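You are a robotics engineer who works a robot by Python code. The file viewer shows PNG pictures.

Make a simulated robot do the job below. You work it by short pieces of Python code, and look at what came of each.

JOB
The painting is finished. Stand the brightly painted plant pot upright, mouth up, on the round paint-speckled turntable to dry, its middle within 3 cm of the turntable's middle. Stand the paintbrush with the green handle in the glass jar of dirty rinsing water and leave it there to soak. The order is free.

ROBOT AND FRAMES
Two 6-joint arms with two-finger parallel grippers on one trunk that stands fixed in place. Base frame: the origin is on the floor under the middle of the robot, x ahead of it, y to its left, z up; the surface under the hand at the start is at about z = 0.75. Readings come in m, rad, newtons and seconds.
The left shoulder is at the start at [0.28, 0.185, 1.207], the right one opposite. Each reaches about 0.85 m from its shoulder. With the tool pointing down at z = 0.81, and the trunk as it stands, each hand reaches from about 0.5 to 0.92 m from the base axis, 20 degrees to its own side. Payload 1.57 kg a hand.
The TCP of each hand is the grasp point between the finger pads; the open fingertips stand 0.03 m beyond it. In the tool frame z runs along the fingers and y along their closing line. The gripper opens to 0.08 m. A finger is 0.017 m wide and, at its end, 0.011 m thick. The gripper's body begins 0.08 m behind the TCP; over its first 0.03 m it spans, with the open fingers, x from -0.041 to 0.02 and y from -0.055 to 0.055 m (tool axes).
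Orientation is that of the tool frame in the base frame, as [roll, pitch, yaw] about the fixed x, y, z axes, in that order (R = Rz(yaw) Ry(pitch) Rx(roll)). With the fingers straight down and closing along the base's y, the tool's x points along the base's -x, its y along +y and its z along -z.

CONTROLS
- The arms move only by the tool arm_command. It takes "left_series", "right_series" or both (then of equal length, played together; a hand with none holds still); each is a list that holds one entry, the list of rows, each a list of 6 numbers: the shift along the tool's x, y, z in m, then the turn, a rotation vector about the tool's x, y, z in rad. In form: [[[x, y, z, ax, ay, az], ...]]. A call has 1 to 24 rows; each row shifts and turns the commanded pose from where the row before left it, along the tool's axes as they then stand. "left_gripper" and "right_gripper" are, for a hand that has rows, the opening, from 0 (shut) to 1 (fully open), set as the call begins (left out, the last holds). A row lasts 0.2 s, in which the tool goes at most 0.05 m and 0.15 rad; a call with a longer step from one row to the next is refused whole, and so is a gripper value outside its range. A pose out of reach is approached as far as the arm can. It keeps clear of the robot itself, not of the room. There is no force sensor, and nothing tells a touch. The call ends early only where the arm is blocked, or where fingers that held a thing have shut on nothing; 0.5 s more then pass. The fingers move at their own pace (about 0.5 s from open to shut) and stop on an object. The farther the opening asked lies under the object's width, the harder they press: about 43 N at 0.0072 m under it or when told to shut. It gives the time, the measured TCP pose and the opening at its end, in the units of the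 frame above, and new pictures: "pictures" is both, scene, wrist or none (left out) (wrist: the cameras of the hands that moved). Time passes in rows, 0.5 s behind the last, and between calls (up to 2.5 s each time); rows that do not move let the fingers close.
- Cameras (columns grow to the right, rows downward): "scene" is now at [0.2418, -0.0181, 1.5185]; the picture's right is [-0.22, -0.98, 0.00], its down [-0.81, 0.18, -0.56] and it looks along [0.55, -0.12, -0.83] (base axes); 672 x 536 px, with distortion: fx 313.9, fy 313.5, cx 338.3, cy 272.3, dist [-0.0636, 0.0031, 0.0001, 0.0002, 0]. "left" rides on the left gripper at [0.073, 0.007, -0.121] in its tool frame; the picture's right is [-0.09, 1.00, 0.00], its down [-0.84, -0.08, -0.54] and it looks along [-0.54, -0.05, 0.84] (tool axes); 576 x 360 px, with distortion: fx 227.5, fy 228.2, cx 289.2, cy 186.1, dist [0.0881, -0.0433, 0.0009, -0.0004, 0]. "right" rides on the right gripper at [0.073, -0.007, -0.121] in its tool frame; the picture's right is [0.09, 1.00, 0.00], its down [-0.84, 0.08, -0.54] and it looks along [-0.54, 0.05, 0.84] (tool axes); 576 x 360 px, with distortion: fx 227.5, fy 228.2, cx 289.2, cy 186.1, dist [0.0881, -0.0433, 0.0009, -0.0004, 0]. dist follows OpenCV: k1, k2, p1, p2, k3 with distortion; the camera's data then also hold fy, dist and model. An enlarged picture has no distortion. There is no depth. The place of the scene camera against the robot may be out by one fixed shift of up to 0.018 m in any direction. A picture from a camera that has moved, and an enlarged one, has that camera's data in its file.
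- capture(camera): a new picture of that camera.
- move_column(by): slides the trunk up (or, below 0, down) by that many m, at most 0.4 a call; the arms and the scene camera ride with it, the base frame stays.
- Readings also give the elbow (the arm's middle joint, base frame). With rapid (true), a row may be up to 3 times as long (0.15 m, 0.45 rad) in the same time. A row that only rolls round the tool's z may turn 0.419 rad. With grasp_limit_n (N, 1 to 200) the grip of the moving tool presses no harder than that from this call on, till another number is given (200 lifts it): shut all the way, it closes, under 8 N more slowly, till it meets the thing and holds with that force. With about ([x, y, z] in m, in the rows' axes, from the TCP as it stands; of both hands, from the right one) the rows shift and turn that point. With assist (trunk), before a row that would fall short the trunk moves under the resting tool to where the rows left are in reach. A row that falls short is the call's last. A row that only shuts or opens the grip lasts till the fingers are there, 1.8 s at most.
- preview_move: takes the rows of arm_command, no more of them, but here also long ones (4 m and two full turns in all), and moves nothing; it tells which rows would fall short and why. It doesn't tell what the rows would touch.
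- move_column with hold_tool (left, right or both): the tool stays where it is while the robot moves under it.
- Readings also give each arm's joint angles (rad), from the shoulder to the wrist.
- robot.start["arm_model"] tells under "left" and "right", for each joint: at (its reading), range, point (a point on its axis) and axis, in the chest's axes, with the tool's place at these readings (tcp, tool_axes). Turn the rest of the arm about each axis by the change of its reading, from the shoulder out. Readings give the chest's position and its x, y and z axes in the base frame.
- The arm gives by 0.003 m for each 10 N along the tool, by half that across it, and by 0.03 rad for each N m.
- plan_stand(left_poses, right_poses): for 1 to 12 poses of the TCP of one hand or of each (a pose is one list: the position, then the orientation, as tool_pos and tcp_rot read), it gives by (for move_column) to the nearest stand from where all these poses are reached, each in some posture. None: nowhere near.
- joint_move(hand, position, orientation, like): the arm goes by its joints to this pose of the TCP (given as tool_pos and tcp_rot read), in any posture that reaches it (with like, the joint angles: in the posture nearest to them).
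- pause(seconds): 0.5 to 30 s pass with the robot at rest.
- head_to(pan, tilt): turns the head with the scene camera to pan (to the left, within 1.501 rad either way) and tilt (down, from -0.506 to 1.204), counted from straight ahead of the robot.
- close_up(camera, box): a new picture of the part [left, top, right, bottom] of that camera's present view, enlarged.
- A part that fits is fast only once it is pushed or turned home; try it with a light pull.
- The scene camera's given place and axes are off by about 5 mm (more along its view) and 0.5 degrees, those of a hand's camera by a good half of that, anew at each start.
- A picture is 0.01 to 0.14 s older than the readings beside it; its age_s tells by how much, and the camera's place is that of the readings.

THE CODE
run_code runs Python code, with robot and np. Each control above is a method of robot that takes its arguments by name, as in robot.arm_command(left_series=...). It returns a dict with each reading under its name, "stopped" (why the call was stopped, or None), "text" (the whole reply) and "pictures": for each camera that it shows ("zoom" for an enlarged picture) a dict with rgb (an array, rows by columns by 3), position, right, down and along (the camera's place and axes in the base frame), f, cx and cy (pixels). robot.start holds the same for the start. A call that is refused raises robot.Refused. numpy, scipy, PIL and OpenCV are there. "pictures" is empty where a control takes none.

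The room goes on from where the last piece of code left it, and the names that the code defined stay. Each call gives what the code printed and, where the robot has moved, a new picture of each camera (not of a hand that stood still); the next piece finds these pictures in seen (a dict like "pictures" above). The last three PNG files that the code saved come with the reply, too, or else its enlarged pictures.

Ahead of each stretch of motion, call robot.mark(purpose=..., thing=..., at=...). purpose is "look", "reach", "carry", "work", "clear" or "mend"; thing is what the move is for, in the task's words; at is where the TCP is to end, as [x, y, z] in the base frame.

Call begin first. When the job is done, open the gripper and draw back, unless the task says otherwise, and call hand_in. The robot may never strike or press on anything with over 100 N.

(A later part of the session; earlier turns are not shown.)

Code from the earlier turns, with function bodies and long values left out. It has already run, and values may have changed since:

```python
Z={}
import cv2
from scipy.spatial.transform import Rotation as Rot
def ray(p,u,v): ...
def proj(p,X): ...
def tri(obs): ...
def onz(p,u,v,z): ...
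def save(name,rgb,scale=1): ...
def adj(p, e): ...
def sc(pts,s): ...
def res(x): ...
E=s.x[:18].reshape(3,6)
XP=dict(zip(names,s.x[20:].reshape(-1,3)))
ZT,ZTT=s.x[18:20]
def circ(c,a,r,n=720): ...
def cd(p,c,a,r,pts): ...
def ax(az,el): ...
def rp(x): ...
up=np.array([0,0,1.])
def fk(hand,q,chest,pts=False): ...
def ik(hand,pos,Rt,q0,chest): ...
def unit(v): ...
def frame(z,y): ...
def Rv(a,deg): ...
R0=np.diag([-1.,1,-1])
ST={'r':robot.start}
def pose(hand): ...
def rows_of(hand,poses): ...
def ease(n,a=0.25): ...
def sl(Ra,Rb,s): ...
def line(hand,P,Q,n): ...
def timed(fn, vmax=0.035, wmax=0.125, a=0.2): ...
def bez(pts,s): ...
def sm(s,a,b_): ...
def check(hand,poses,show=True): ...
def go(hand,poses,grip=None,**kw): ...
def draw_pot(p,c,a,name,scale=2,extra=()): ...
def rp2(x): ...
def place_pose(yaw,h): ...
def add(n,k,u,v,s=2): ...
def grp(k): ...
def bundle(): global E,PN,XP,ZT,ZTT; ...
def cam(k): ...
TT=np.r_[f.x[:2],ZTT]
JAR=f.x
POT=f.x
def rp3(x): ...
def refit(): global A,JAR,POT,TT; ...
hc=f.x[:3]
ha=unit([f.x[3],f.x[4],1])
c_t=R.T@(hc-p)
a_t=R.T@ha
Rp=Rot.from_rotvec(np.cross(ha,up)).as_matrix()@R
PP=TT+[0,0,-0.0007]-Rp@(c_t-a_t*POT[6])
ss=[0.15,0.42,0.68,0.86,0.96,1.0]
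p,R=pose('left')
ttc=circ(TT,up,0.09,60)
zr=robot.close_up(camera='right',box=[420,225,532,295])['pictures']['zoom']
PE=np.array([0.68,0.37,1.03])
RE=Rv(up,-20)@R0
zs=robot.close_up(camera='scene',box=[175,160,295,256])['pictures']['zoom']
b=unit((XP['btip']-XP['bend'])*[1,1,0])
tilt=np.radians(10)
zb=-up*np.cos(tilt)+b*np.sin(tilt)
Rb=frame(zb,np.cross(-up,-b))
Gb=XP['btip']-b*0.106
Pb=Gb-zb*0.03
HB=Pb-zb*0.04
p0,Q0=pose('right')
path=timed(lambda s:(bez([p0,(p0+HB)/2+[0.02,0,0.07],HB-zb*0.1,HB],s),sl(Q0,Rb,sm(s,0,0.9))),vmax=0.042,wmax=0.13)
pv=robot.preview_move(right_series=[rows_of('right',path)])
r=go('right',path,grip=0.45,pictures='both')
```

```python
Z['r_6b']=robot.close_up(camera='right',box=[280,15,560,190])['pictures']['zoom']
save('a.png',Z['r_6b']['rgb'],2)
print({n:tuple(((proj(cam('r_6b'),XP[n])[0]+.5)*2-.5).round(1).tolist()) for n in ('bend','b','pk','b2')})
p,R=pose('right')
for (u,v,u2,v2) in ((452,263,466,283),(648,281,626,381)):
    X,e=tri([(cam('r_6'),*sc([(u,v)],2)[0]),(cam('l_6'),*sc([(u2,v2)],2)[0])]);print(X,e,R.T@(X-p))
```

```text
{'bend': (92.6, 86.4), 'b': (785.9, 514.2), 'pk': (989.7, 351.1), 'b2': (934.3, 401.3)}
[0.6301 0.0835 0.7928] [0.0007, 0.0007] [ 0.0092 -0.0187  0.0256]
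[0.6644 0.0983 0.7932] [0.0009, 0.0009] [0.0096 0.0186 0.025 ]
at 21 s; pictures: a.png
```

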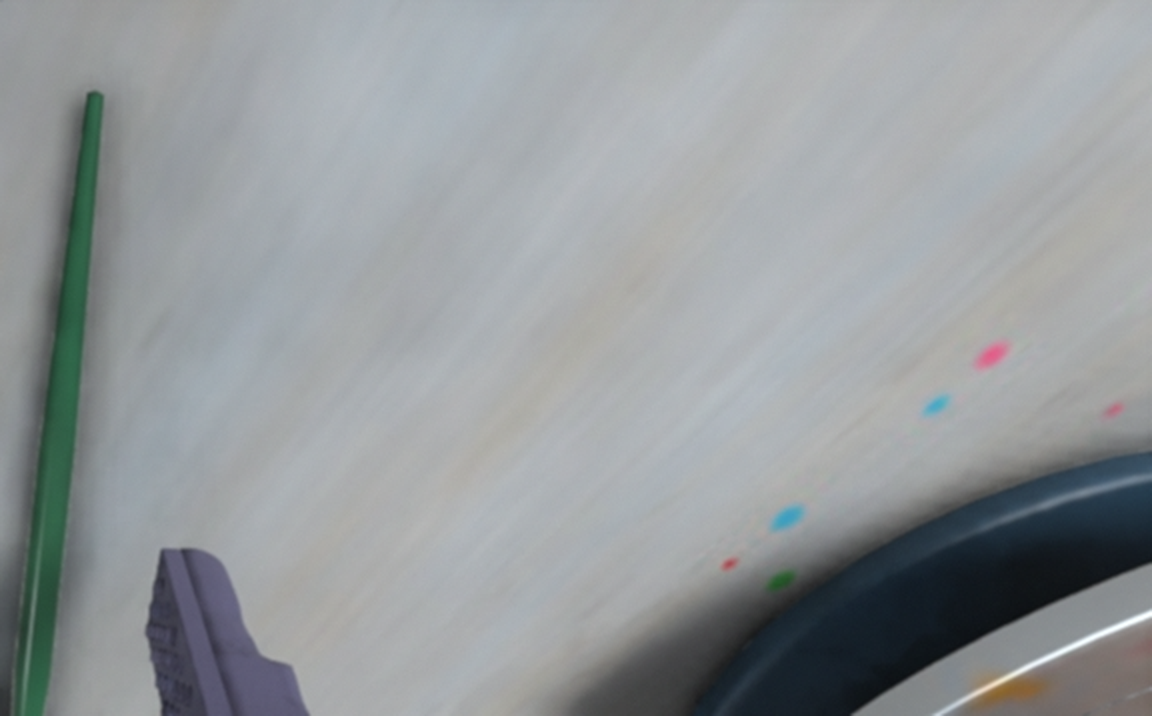

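```python
for n,u,v in (('bend',95,92.5),('b',788,517.5),('pk',992,355),('b2',936.5,405)): add(n,'r_6b',u,v)
for n,u,v in (('btip',517,530),('o',962,663),('f1',452,263),('f2',648,281)): add(n,'r_6',u,v)
for n,u,v in (('bend',735,103),('f1',466,283),('f2',626,381)): add(n,'l_6',u,v)
for n,u,v in (('bend',367,889.5),('btip',1089,481)): add(n,'s_6',u,v)
bundle();refit()
for n in('f1','f2'): print(XP[n],R.T@(XP[n]-p),'above table',XP[n][2]-ZT)
for n in('btip','bend'): print(n,R.T@(XP[n]-p))
```

```text
[[-0.0003 -0.0045 -0.0029 -0.0062 -0.0021 -0.002 ]
 [ 0.0013  0.0012 -0.0002 -0.0047  0.0032  0.0009]
 [-0.0005  0.0001  0.0018 -0.0026 -0.0003 -0.0003]] ZT,ZTT 0.7504958536984669 0.8060416114353102 rms 0.33426004404958365 sd [0.002  0.0019]
{'l0': array([ 0.0001, -0.0003,  0.0002, -0.    ,  0.    ,  0.0008]), 'l2': array([-0.    , -0.0001, -0.0004, -0.0002, -0.    , -0.0005]), 'l3': array([-0.0001,  0.0002,  0.0002,  0.0002,  0.0002, -0.    ]), 'l6': array([ 0.0001,  0.0003,  0.    , -0.0006,  0.0002, -0.0002]), 'r0': array([-0.0001,  0.0003,  0.0003, -0.0008, -0.001 ,  0.0005]), 'r2': array([ 0.0002, -0.0001, -0.0002,  0.0003,  0.0009, -0.0007]), 'r6': array([-0.0001, -0.0002, -0.    ,  0.0001,  0.    ,  0.0001]), 's0': array([-0.0001, -0.0002, -0.0001,  0.0002, -0.0004, -0.0002]), 's2': array([ 0.    ,  0.    ,  0.0001, -0.0002, -0.    , -0.0001]), 's3': array([-0.    ,  0.0001,  0.0001,  0.    , -0.    ,  0.0002]), 's6': array([ 0.0001,  0.0001, -0.    , -0.0003,  0.0003,  0.    ])}
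btip [ 0.6951 -0.0225  0.7558]
bend [0.6255 0.1433 0.754 ]
bot [ 0.7113 -0.3015  0.7928]
cap [ 0.6612 -0.3177  0.7615]
tt [0.8847 0.1358 0.0899]
jar [ 0.6762 -0.4355  0.8244  0.0269  0.0298  0.7542] 1.796723080195024
pot [ 0.7156 -0.1378  0.8201  0.9902  0.1387  0.0614  0.1275  0.051   0.0222
  0.0654] 1.2127767438785857
[0.6303 0.0825 0.7919] [ 0.0084 -0.0189  0.0265] above table 0.04145066883815329
[0.6649 0.0968 0.7917] [0.0083 0.0186 0.0268] above table 0.04117729075630616
btip [-0.1054  0.0004  0.0832]
bend [0.0721 0.0002 0.0538]
at 21 s; pictures: none, as the robot has not moved
```

```python
p,R=pose('right')
Pb=p+zb*(0.040/np.cos(tilt))
robot.mark(purpose='reach',thing='paintbrush with the green handle',at=Pb.tolist())
r=go('right',[(p+(Pb-p)*s,R) for s in (0.2,0.52,0.79,0.94,1.0)])
r=robot.arm_command(right_series=[[[0]*6]],right_gripper=0.0,grasp_limit_n=18,pictures='both');ST['r']=r
print(r['stopped'],r['right_grip_width'],r['right_tool_pos'])
za=robot.close_up(camera='left',box=[80,110,192,180])['pictures']['zoom'];save('a.png',za['rgb'],2)
zb_=robot.close_up(camera='right',box=[120,40,470,260])['pictures']['zoom'];save('b.png',zb_['rgb'],2)
print({n:tuple(((proj(adj(zb_,E[2]),XP[n])[0]+.5)*2-.5).round(1).tolist()) for n in ('btip','bend')})
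```

```text
stopped None pos [0.651  0.0794 0.7806] err [-0.0009 -0.0005  0.0011] [0. 0. 0.] grip 0.0358 q [-0.702, 1.007, 0.0, 1.637, -0.311, 0.576, 2.143] chest [0.2808, 0.0, 1.0966]
None 0.0066 [0.6513, 0.0797, 0.7806]
{'btip': (533.1, 663.5), 'bend': (612.7, -16.1)}
at 25 s; pictures: scene, right, a.png, b.png
```

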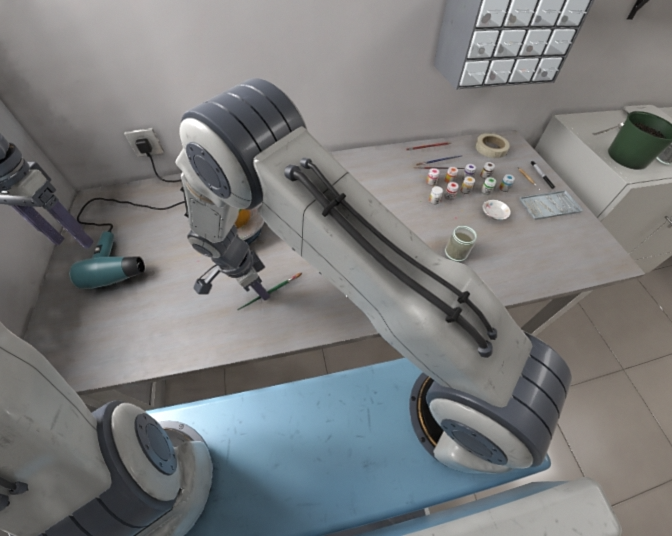

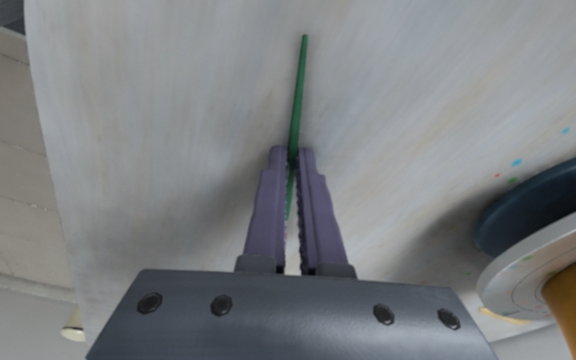

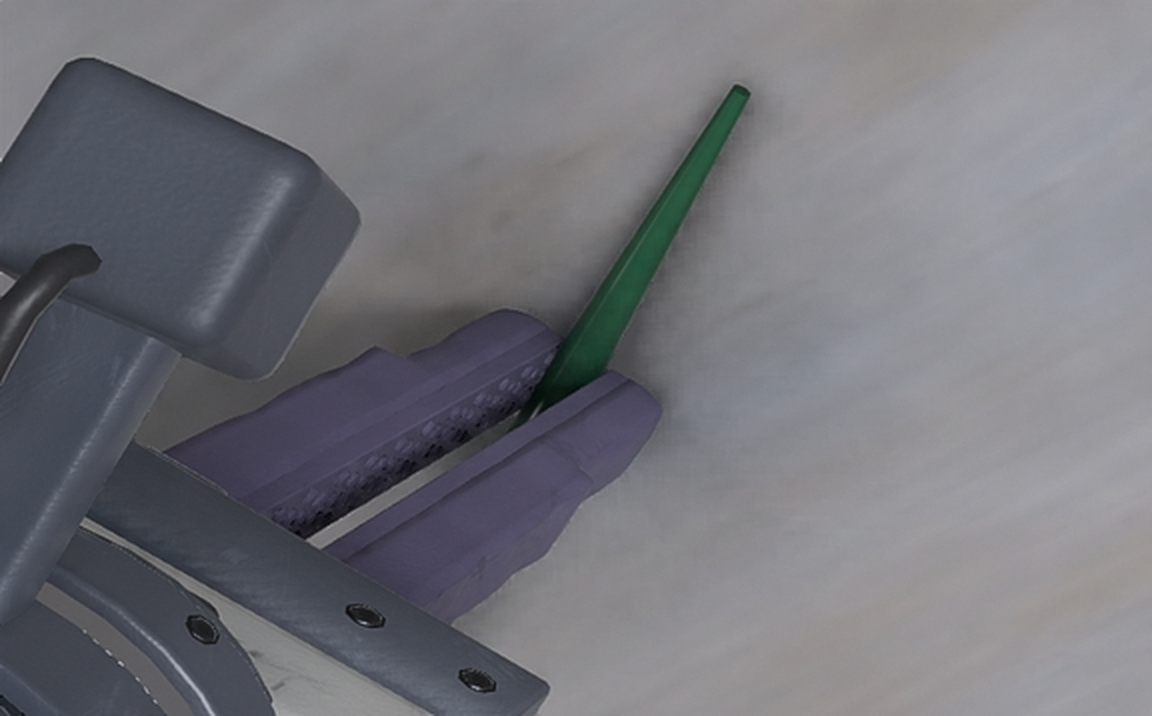

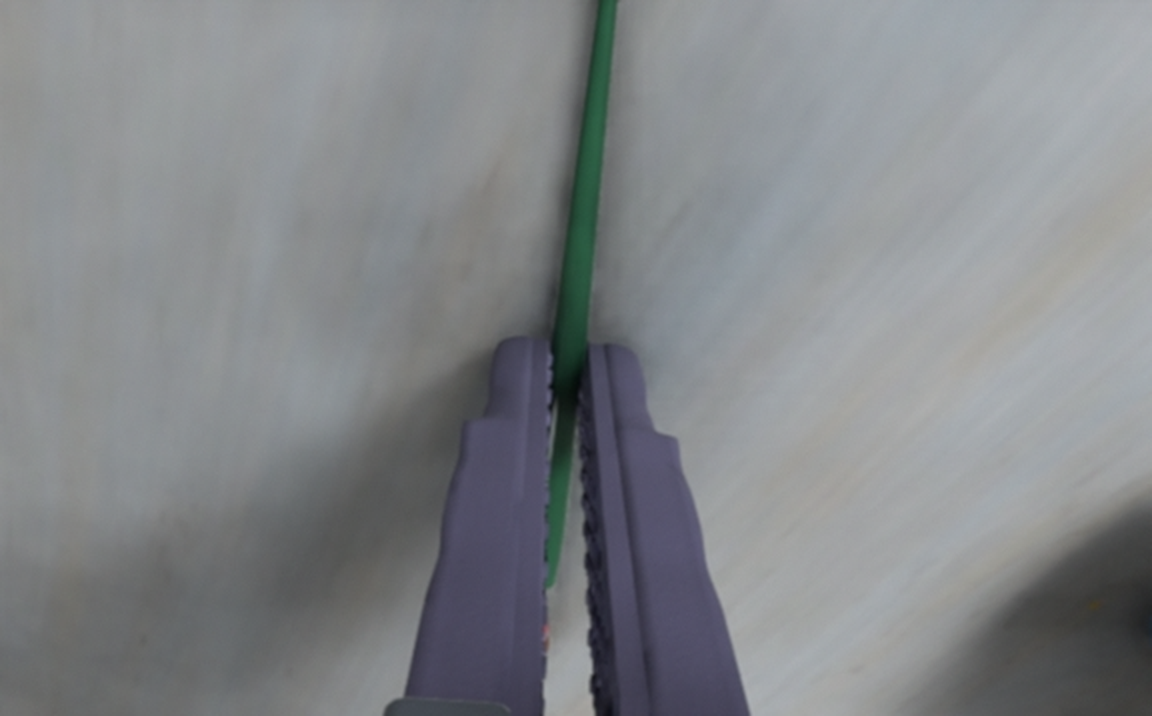

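```python
p,R=pose('right')
cl=adj(za,E[1]+PN['l6']);cr=adj(zb_,E[2])
X,e=tri([(cr,*sc([(590,345)],2)[0]),(cl,*sc([(610,369)],2)[0])]);print('corner',X,e,R.T@(X-p))
Xe,e=tri([(adj(r['pictures']['right'],E[2]),304.5,35),(cl,*sc([(741,90)],2)[0])]);print('end',Xe,e,R.T@(Xe-p))
tip_t=R.T@(XP['btip']-p);end_t=R.T@(XP['bend']-p);tip_t[1]=end_t[1]=0
print('in tool',tip_t,end_t,'at x=0: z',np.interp(0,[tip_t[0],end_t[0]],[tip_t[2],end_t[2]]))
def jar_pose(az,lean,tipw):
    h=ax(np.radians(az),0);l=np.radians(lean);u=up*np.cos(l)+h*np.sin(l);y=np.cross(h,up)
    ut=unit(end_t-tip_t);yt=unit(np.array([0,1.,0])-ut*ut[1])
    Q=np.stack([u,y,np.cross(u,y)],1)@np.stack([ut,yt,np.cross(ut,yt)],1).T
    return tipw-Q@tip_t,Q
AZ=45;h=ax(np.radians(AZ),0)
PJ,QJ=jar_pose(AZ,18,np.r_[JAR[:2],JAR[2]+0.03]+h*0.012)
p0,Q0=p,R
path=timed(lambda s:(bez([p0,p0+[0,0,0.17],PJ+[-0.02,0.2,0.05],PJ],s),sl(Q0,QJ,sm(s,0.06,1.0))),vmax=0.04,wmax=0.14,a=0.13)
print(Rot.from_matrix(Q0.T@QJ).magnitude())
check('right',path)
for P,Q in path: print('tip',(P+Q@tip_t).round(3))
```

```text
corner [0.6532 0.0873 0.7558] [0.0002, 0.0002] [0.0105 0.0047 0.0234]
end [0.6247 0.1431 0.755 ] [0.0001, 0.0001] [ 0.0721 -0.0001  0.0134]
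in tool [-0.1052  0.      0.0437] [0.0722 0.     0.0143] at x=0: z 0.02626971851579754
1.6752003822734056
[0.651 0.079 0.794] [-0.7   0.97  0.    1.66 -0.3   0.59  2.13] 0.0 wrist [0.637 0.115 1.015]
[0.652 0.073 0.823] [-0.69  0.9   0.    1.69 -0.28  0.62  2.1 ] 0.0 wrist [0.637 0.108 1.045]
[0.653 0.056 0.858] [-0.64  0.78  0.    1.78 -0.24  0.6   2.05] 0.0 wrist [0.637 0.082 1.081]
[0.655 0.031 0.888] [-0.56  0.66  0.    1.9  -0.14  0.54  1.97] 0.0 wrist [0.636 0.038 1.112]
[0.657 0.002 0.911] [-0.45  0.55  0.    2.01  0.03  0.46  1.8 ] 0.0 wrist [ 0.633 -0.013  1.134]
[ 0.659 -0.027  0.929] [-0.34  0.47  0.    2.1   0.27  0.41  1.55] 0.0 wrist [ 0.629 -0.064  1.149]
[ 0.661 -0.057  0.943] [-0.21  0.41  0.    2.17  0.58  0.4   1.24] 0.0 wrist [ 0.622 -0.113  1.157]
[ 0.663 -0.087  0.954] [-0.07  0.37  0.    2.22  0.86  0.44  0.94] 0.0 wrist [ 0.615 -0.162  1.16 ]
[ 0.666 -0.118  0.963] [0.08 0.35 0.   2.25 1.06 0.52 0.72] 0.0 wrist [ 0.606 -0.211  1.16 ]
[ 0.668 -0.151  0.971] [0.23 0.36 0.   2.27 1.18 0.62 0.57] 0.0 wrist [ 0.596 -0.258  1.155]
[ 0.671 -0.185  0.977] [0.38 0.39 0.   2.26 1.24 0.74 0.49] 0.0 wrist [ 0.585 -0.305  1.147]
[ 0.674 -0.223  0.982] [0.52 0.44 0.   2.22 1.26 0.86 0.45] 0.0 wrist [ 0.575 -0.353  1.136]
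[ 0.677 -0.262  0.984] [0.64 0.51 0.   2.16 1.26 0.97 0.45] 0.0 wrist [ 0.565 -0.398  1.123]
[ 0.68  -0.301  0.984] [0.75 0.58 0.   2.08 1.25 1.06 0.47] 0.0 wrist [ 0.557 -0.441  1.109]
[ 0.684 -0.34   0.981] [0.83 0.66 0.   1.98 1.23 1.14 0.51] 0.0 wrist [ 0.551 -0.481  1.096]
[ 0.687 -0.379  0.976] [0.9  0.74 0.   1.86 1.21 1.21 0.57] 0.0 wrist [ 0.549 -0.52   1.083]
[ 0.69  -0.408  0.971] [0.94 0.81 0.   1.75 1.18 1.25 0.61] 0.0 wrist [ 0.549 -0.549  1.075]
[ 0.691 -0.42   0.968] [0.95 0.84 0.   1.7  1.16 1.27 0.63] 0.0 wrist [ 0.55  -0.561  1.071]
18 max 0.03915244472836113 0.13705366472912775
every row is in reach
tip [ 0.694 -0.024  0.769]
tip [ 0.694 -0.03   0.798]
tip [ 0.692 -0.047  0.829]
tip [ 0.688 -0.072  0.85 ]
tip [ 0.682 -0.099  0.863]
tip [ 0.677 -0.124  0.871]
tip [ 0.673 -0.148  0.875]
tip [ 0.67  -0.171  0.877]
tip [ 0.667 -0.194  0.878]
tip [ 0.666 -0.217  0.878]
tip [ 0.665 -0.241  0.878]
tip [ 0.666 -0.267  0.877]
tip [ 0.669 -0.294  0.875]
tip [ 0.672 -0.324  0.872]
tip [ 0.676 -0.354  0.869]
tip [ 0.68  -0.388  0.863]
tip [ 0.683 -0.415  0.857]
tip [ 0.685 -0.427  0.854]
at 25 s; pictures: scene
```

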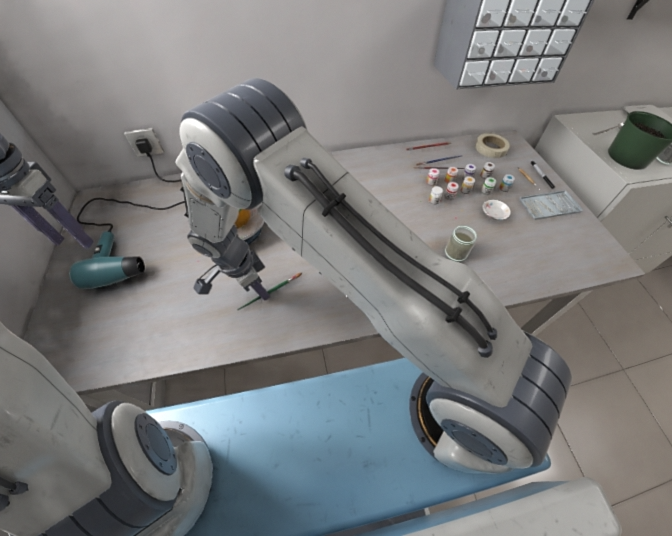

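```python
before=robot.close_up(camera='right',box=[100,15,500,265])['pictures']['zoom']
PF,QF=jar_pose(AZ,25,np.r_[JAR[:2],ZT+0.006]-h*0.018)
robot.mark(purpose='carry',thing='paintbrush with the green handle',at=PF.tolist())
p,R=pose('right')
r=go('right',[(p+up*d,R) for d in (0.005,0.016,0.025)],pictures='both')
after=robot.close_up(camera='right',box=[100,15,500,265])['pictures']['zoom']
save('b.png',np.concatenate([before['rgb'][:,170:400],after['rgb'][:,170:400]],1),2.5)
za=robot.close_up(camera='left',box=[75,120,187,190])['pictures']['zoom'];save('a.png',za['rgb'],2)
zs=robot.close_up(camera='scene',box=[205,230,325,326])['pictures']['zoom'];save('c.png',zs['rgb'],2)
p,R=pose('right');print((proj(adj(zs,E[0]),[p+R@tip_t,p+R@end_t])+.5)*2-.5)
```

```text
stopped None pos [0.6515 0.0801 0.8046] err [ 0.0002  0.0004 -0.001 ] [0. 0. 0.] grip 0.0067 q [-0.703, 0.948, 0.0, 1.656, -0.293, 0.614, 2.124] chest [0.2809, 0.0, 1.0965]
[[1081.3939  425.1359]
 [ 336.3643  839.7635]]
at 26 s; pictures: scene, right, b.png, a.png, c.png
```

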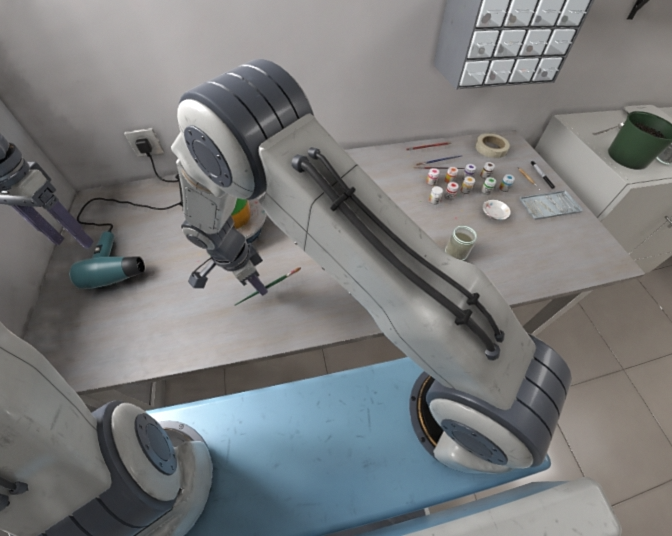

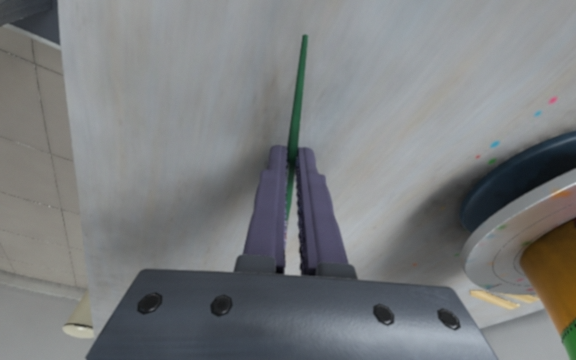

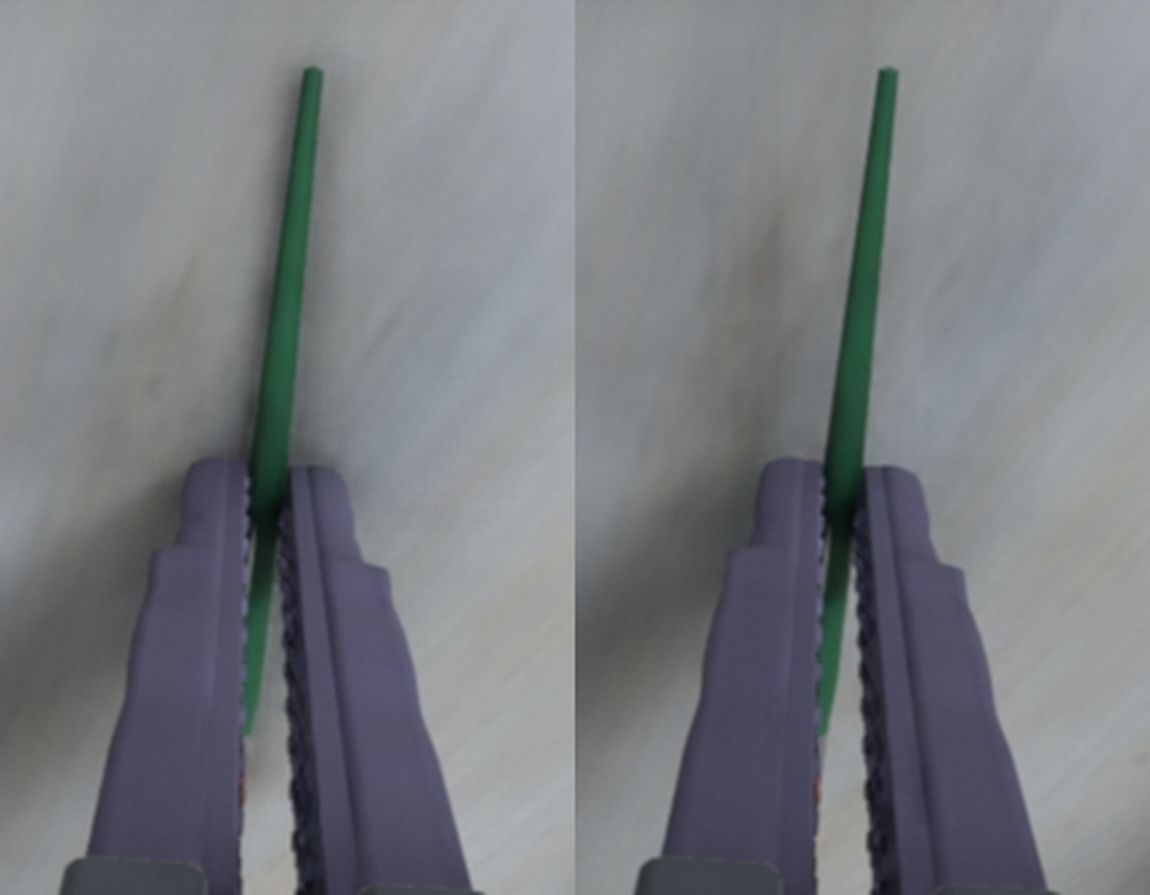

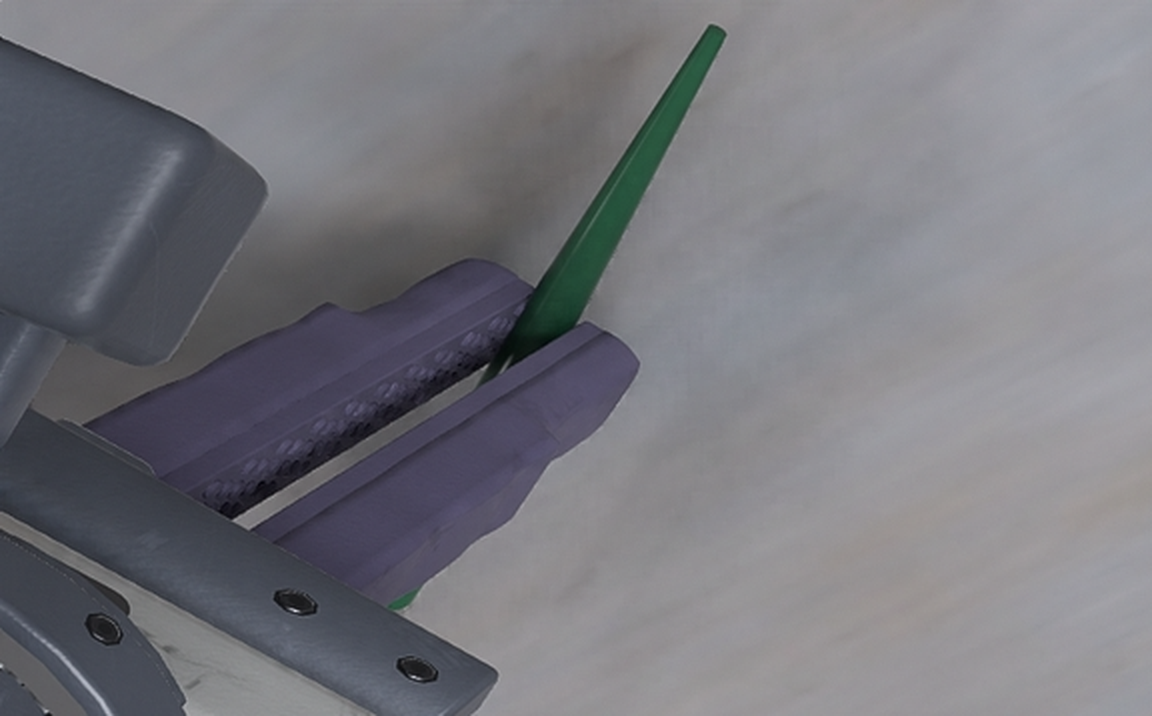

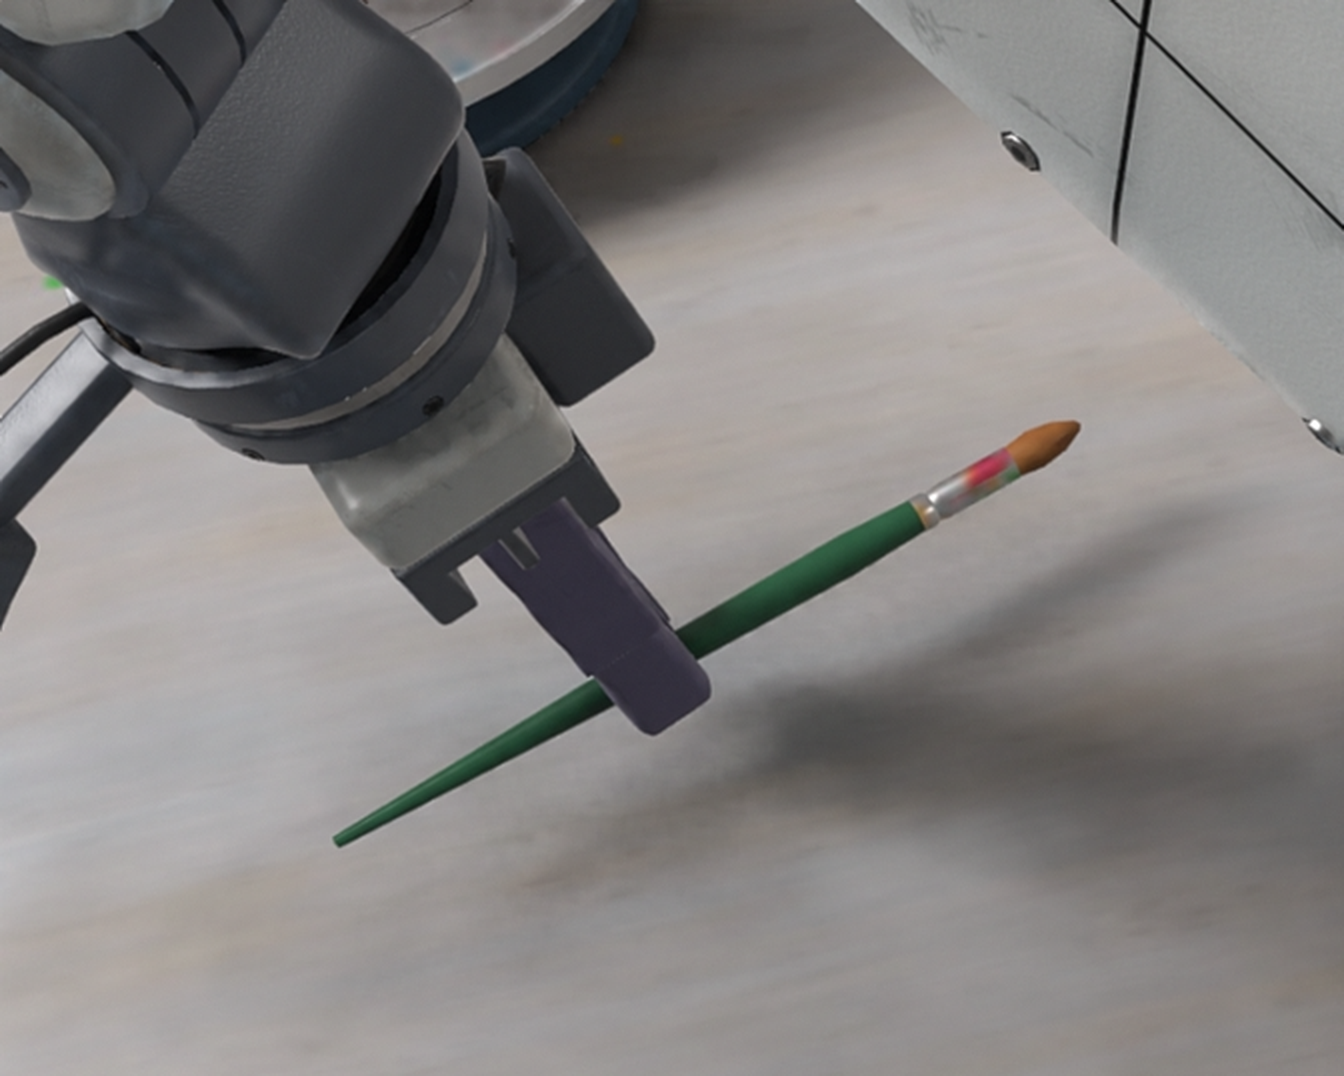

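```python
p0,Q0=pose('right')
PJ,QJ=jar_pose(AZ,18,np.r_[JAR[:2],JAR[2]+0.025]+h*0.010)
path=timed(lambda s:(bez([p0,p0+[0,-0.02,0.15],PJ+[-0.02,0.2,0.055],PJ],s),sl(Q0,QJ,sm(s,0.02,1.0))),vmax=0.04,wmax=0.135,a=0.18)
pv=robot.preview_move(right_series=[rows_of('right',path)]);print(len(path),pv['text'])
print(np.array([P+Q@tip_t for P,Q in path]).round(3))
assert 'every row is in reach' in pv['text']
r=go('right',path,pictures='both')
def draw(p_,name,scale,sets):
    im=cv2.resize(np.ascontiguousarray(p_['rgb']).astype(np.uint8),None,fx=scale,fy=scale,interpolation=cv2.INTER_CUBIC)
    for X in sets:
        for q in proj(p_,X):
            if np.abs(q).max()<5000: cv2.circle(im,tuple(int(round((v+.5)*scale-.5)) for v in q),2,(255,0,255),-1)
    save(name,im)
p,R=pose('right');sets=[circ(JAR[:3],up,JAR[3],30),circ(np.r_[JAR[:2],JAR[5]],up,JAR[4],30),np.array([p+R@tip_t,p+R@end_t])]
zs=robot.close_up(camera='scene',box=[415,155,555,267])['pictures']['zoom'];draw(adj(zs,E[0]),'a.png',1.5,sets)
zr=robot.close_up(camera='right',box=[180,150,388,280])['pictures']['zoom'];draw(adj(zr,E[2]),'b.png',2,sets)
```

```text
19 every row is in reach
[[ 0.694 -0.024  0.79 ]
 [ 0.694 -0.031  0.809]
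 [ 0.691 -0.047  0.834]
 [ 0.686 -0.071  0.853]
 [ 0.681 -0.096  0.865]
 [ 0.676 -0.12   0.872]
 [ 0.672 -0.142  0.875]
 [ 0.668 -0.164  0.877]
 [ 0.666 -0.186  0.878]
 [ 0.664 -0.208  0.878]
 [ 0.664 -0.23   0.878]
 [ 0.664 -0.254  0.876]
 [ 0.666 -0.281  0.874]
 [ 0.669 -0.309  0.872]
 [ 0.673 -0.339  0.868]
 [ 0.677 -0.37   0.863]
 [ 0.68  -0.399  0.857]
 [ 0.682 -0.419  0.852]
 [ 0.683 -0.428  0.849]]
stopped stopped in row 8 (right hand): the held thing left the tool; the commanded pose is now the measured one pos [ 0.66   -0.06    0.9463] err [-0.0301  0.3616 -0.0166] [-0.8312  0.1635  0.6429] grip 0.0 q [-0.187, 0.393, 0.0, 2.183, 0.634, 0.4, 1.187] chest [0.2809, -0.0001, 1.0965]
at 28 s; pictures: scene, right, a.png, b.png
```

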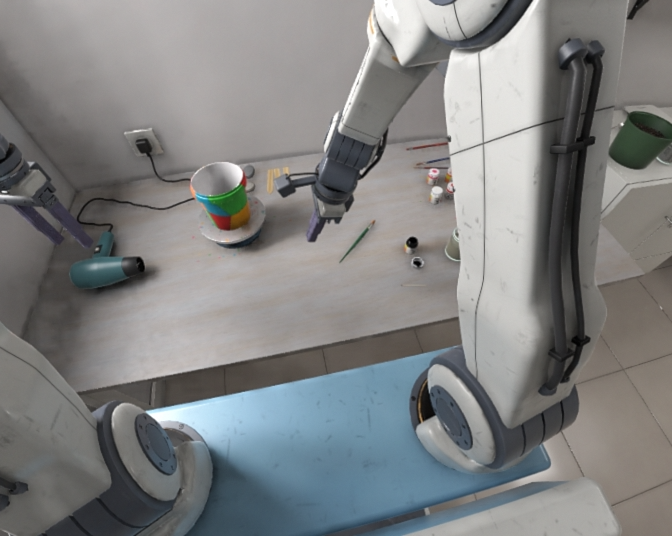

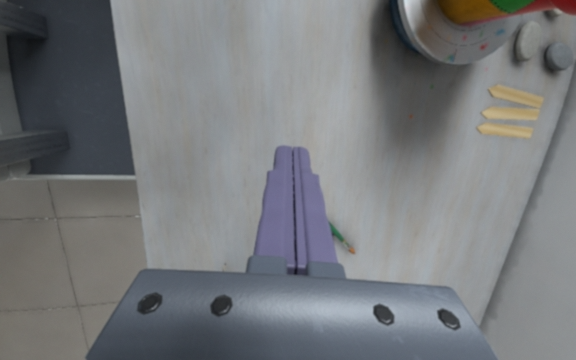

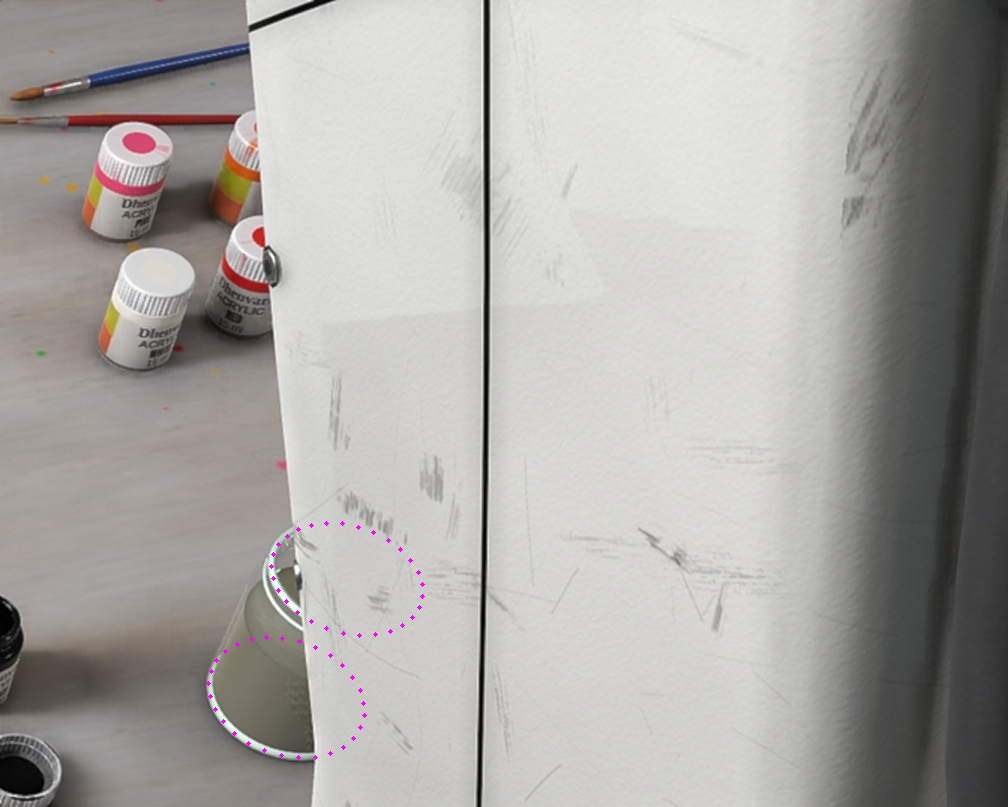

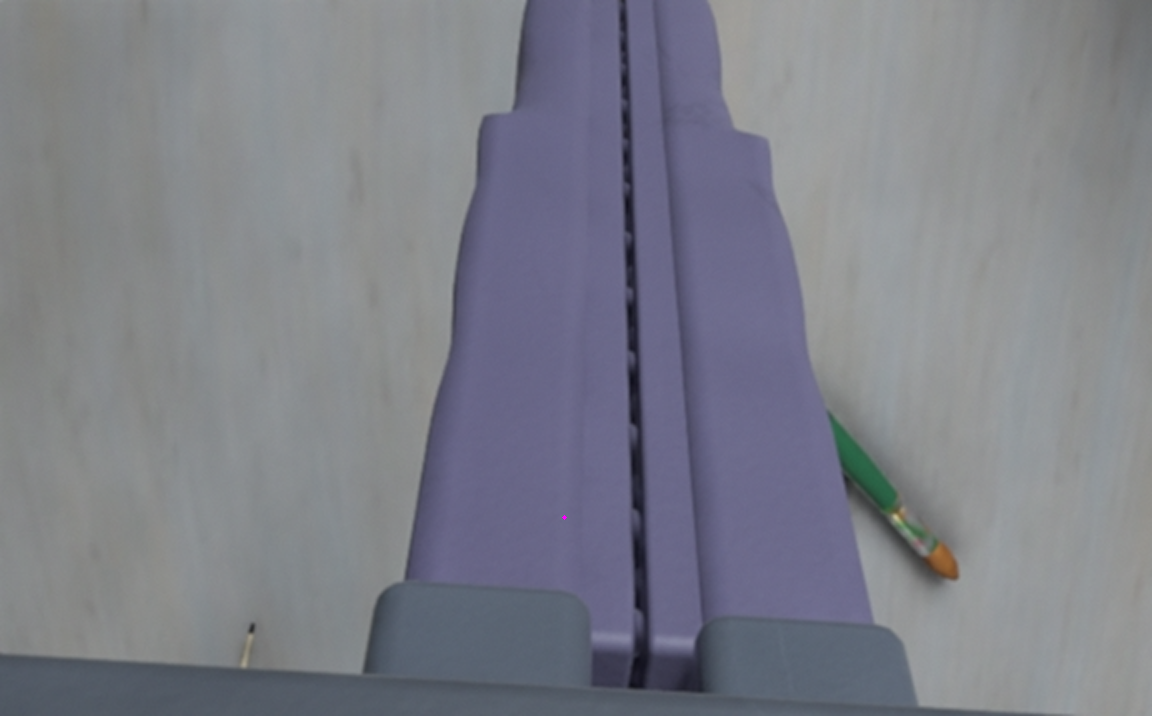

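```python
Z['s_7']=robot.close_up(camera='scene',box=[320,200,445,300])['pictures']['zoom']
draw(cam('s_7'),'a.png',2,[XP['bot'],XP['cap'],XP['pick']])
Z['l_7']=robot.close_up(camera='left',box=[0,195,176,305])['pictures']['zoom']
draw(adj(Z['l_7'],E[1]),'b.png',2,[XP['bot'],XP['cap'],XP['pick']])
Z['r_7']=robot.close_up(camera='right',box=[180,150,388,280])['pictures']['zoom']
draw(adj(Z['r_7'],E[2]),'c.png',2,[XP['bot'],XP['cap'],XP['pick']])
print(r['text'])
```

```text
clock: 27.7
left_tool_pos: [0.6781, 0.3693, 1.0289]
left_tcp_rot: [-3.14, -0.005, 2.796]
left_grip_width: 0.0523
left_joint angles: [0.431, 0.445, 0.0, 1.684, -0.003, 1.018, -0.775]
left_elbow: [0.4373, 0.2554, 1.3789]
right_tool_pos: [0.66, -0.06, 0.9463]
right_tcp_rot: [2.951, -0.272, 1.6]
right_grip_width: 0.0
right_joint angles: [-0.187, 0.393, 0.0, 2.183, 0.634, 0.4, 1.187]
right_elbow: [0.4355, -0.1571, 1.3864]
right joints allow a turn about the tool's z of: [1.745, -4.189]
trunk travel left (down, up): [-0.692, 0.298]
chest position: [0.2809, -0.0001, 1.0965]
chest axes: [[1.0, 0.0001, -0.0001], [-0.0001, 1.0, 0.0], [0.0001, 0.0, 1.0]]
head pan, tilt: [-0.218, 0.97]
stopped in row 8 (right hand): the held thing left the tool; the commanded pose is now the measured one
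at 30 s; pictures: a.png, b.png, c.png
```

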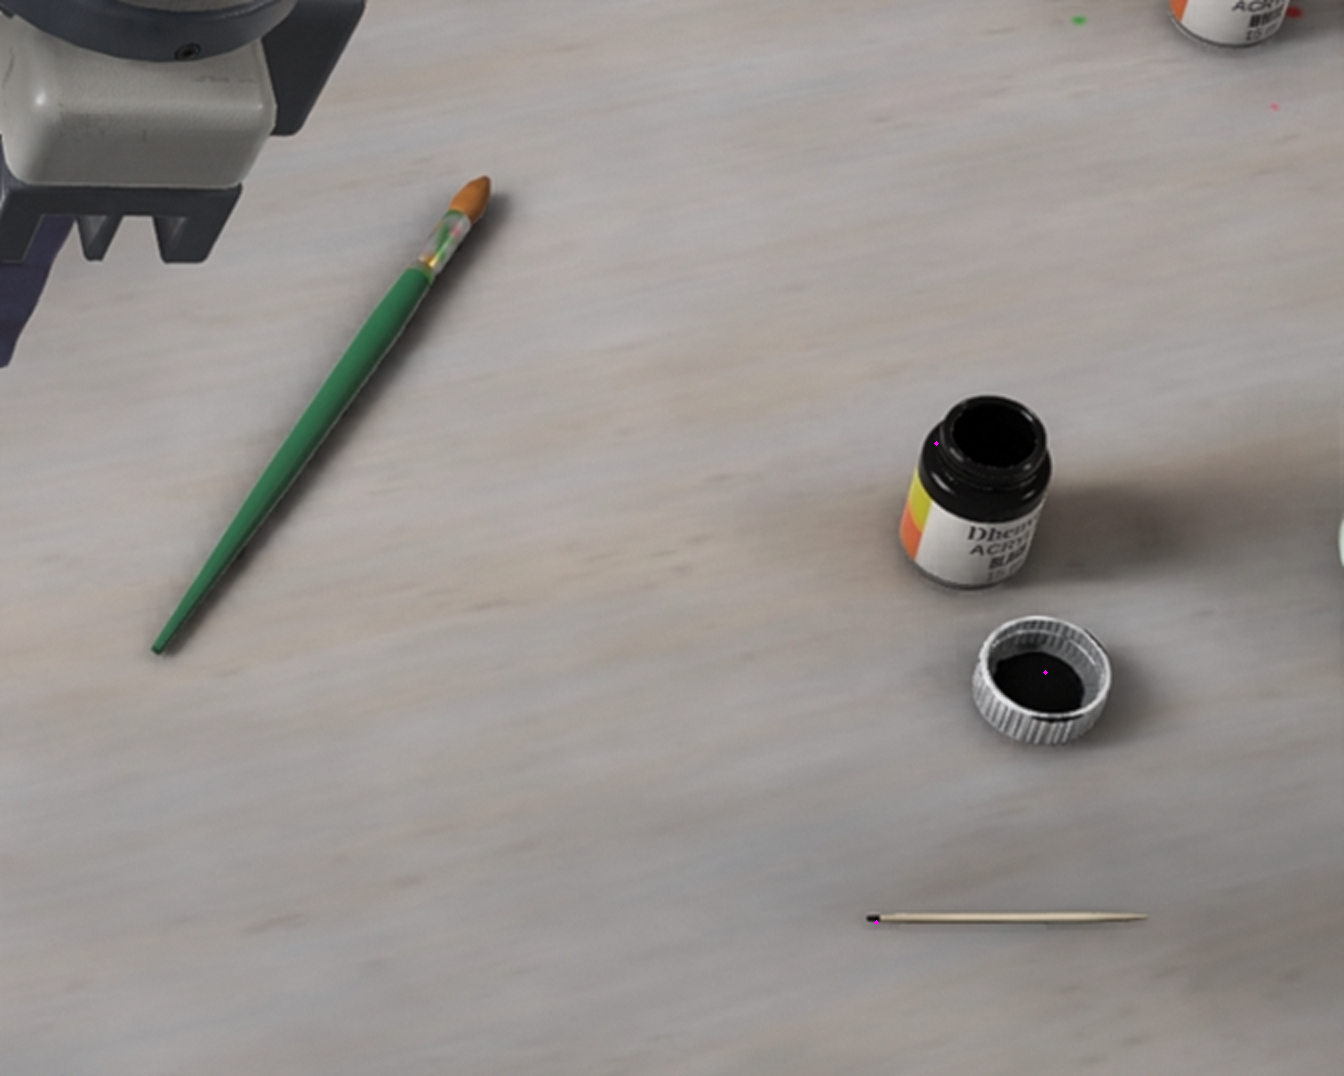

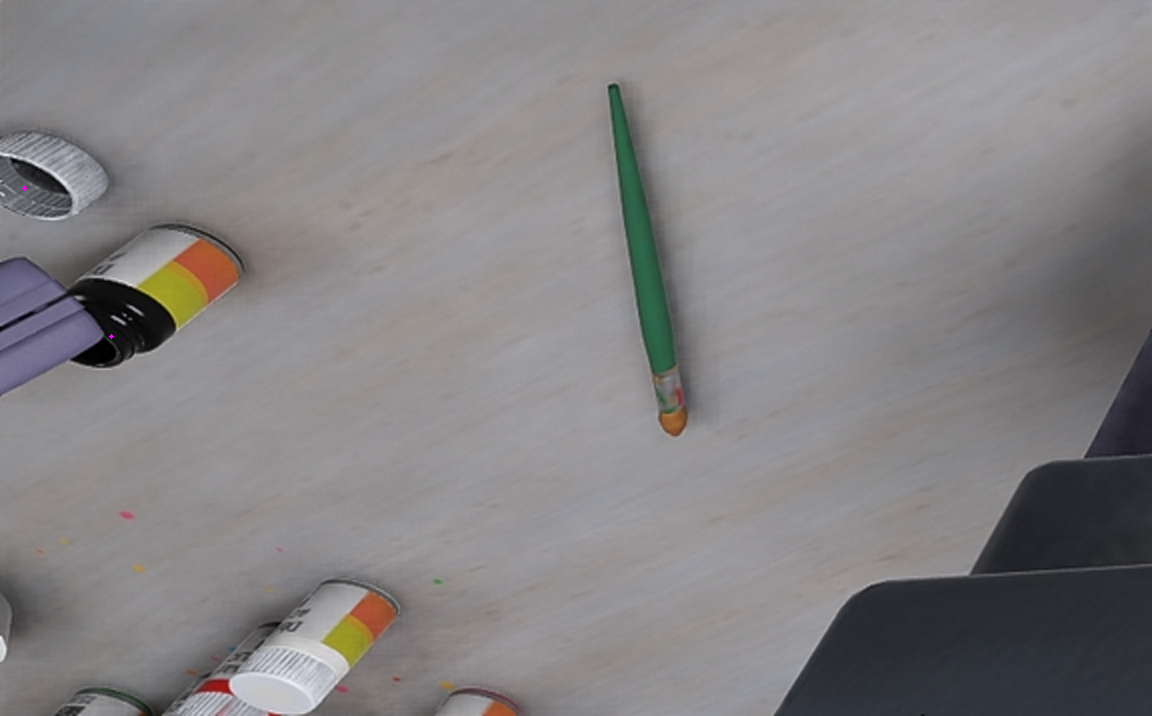

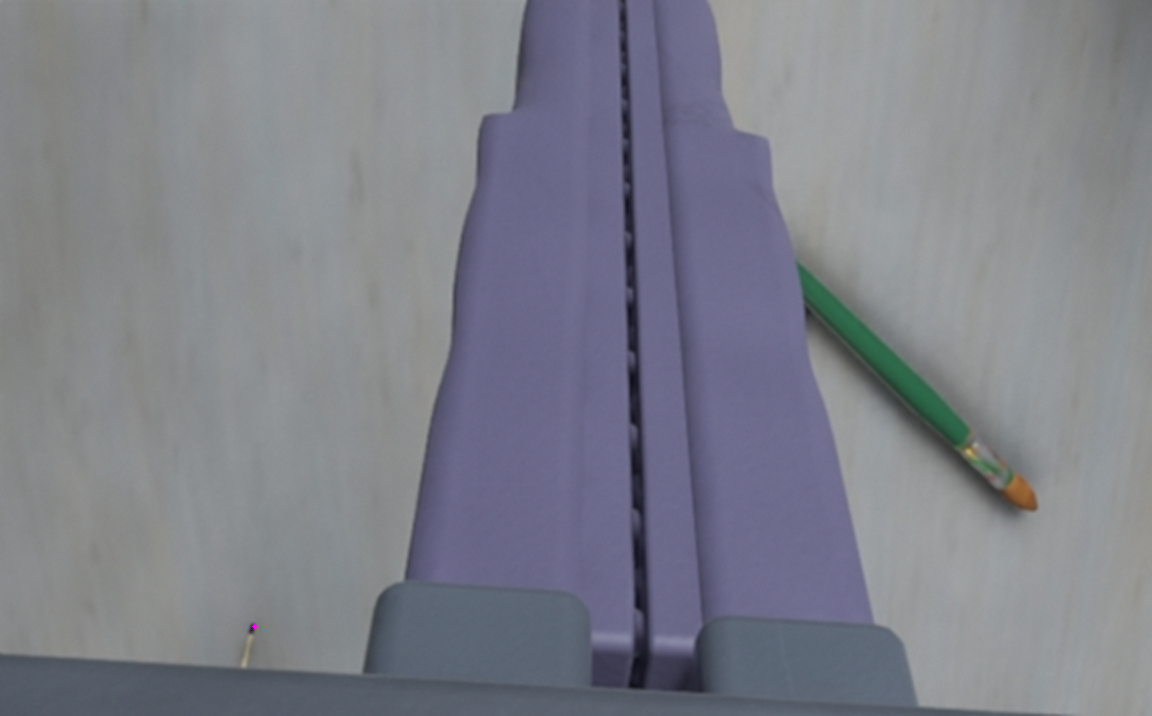

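```python
zs=robot.close_up(camera='scene',box=[320,200,445,300])['pictures']['zoom']
save('a.png',zs['rgb'],2)
bt,e1=tri([(cam('s_7'),*sc([(487,177)],2)[0]),(cam('l_7'),*sc([(676,436)],2)[0]),(cam('r_7'),*sc([(1036,509)],2)[0])])
be,e2=tri([(cam('s_7'),*sc([(157,652)],2)[0]),(cam('l_7'),*sc([(613,86)],2)[0])])
print(bt,e1,be,e2,np.linalg.norm(bt-be))
print(onz(cam('s_7'),*sc([(487,177)],2)[0],0.7555),onz(cam('s_7'),*sc([(157,652)],2)[0],0.754))
print('bottle shift',onz(cam('s_7'),*sc([(995,436)],2)[0],XP['bot'][2])-XP['bot'])
# diameter profile from the earlier left picture
c=cam('l_br');im=Z['l_br']['rgb'].astype(float);g=im[...,1]-(im[...,0]+im[...,2])/2
from scipy.ndimage import map_coordinates
bb=unit(XP['bend']-XP['btip']);nn=unit(np.cross(bb,unit(XP['btip']-c['position'])))
for d in np.arange(0.05,0.175,0.01):
    t=np.linspace(-.01,.01,201);q=proj(c,XP['btip']+bb*d+np.outer(t,nn));v=map_coordinates(g,[q[:,1],q[:,0]],order=1);print(round(d,3),round((v>v.max()*0.4).sum()*0.1,1),end='; ')
```

```text
[ 0.8518 -0.231   0.7561] [0.0015, 0.0017, 0.0013] [ 0.7176 -0.1104  0.7533] [0.001, 0.001] 0.18040293168531626
[ 0.8542 -0.2308  0.7555] [ 0.7182 -0.1107  0.754 ]
bottle shift [-0.0008 -0.0147  0.    ]
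0.05 7.5; 0.06 8.2; 0.07 7.9; 0.08 7.5; 0.09 7.4; 0.1 7.2; 0.11 6.9; 0.12 6.5; 0.13 6.0; 0.14 5.4; 0.15 4.5; 0.16 3.8; 0.17 3.2;
at 30 s; pictures: a.png
```

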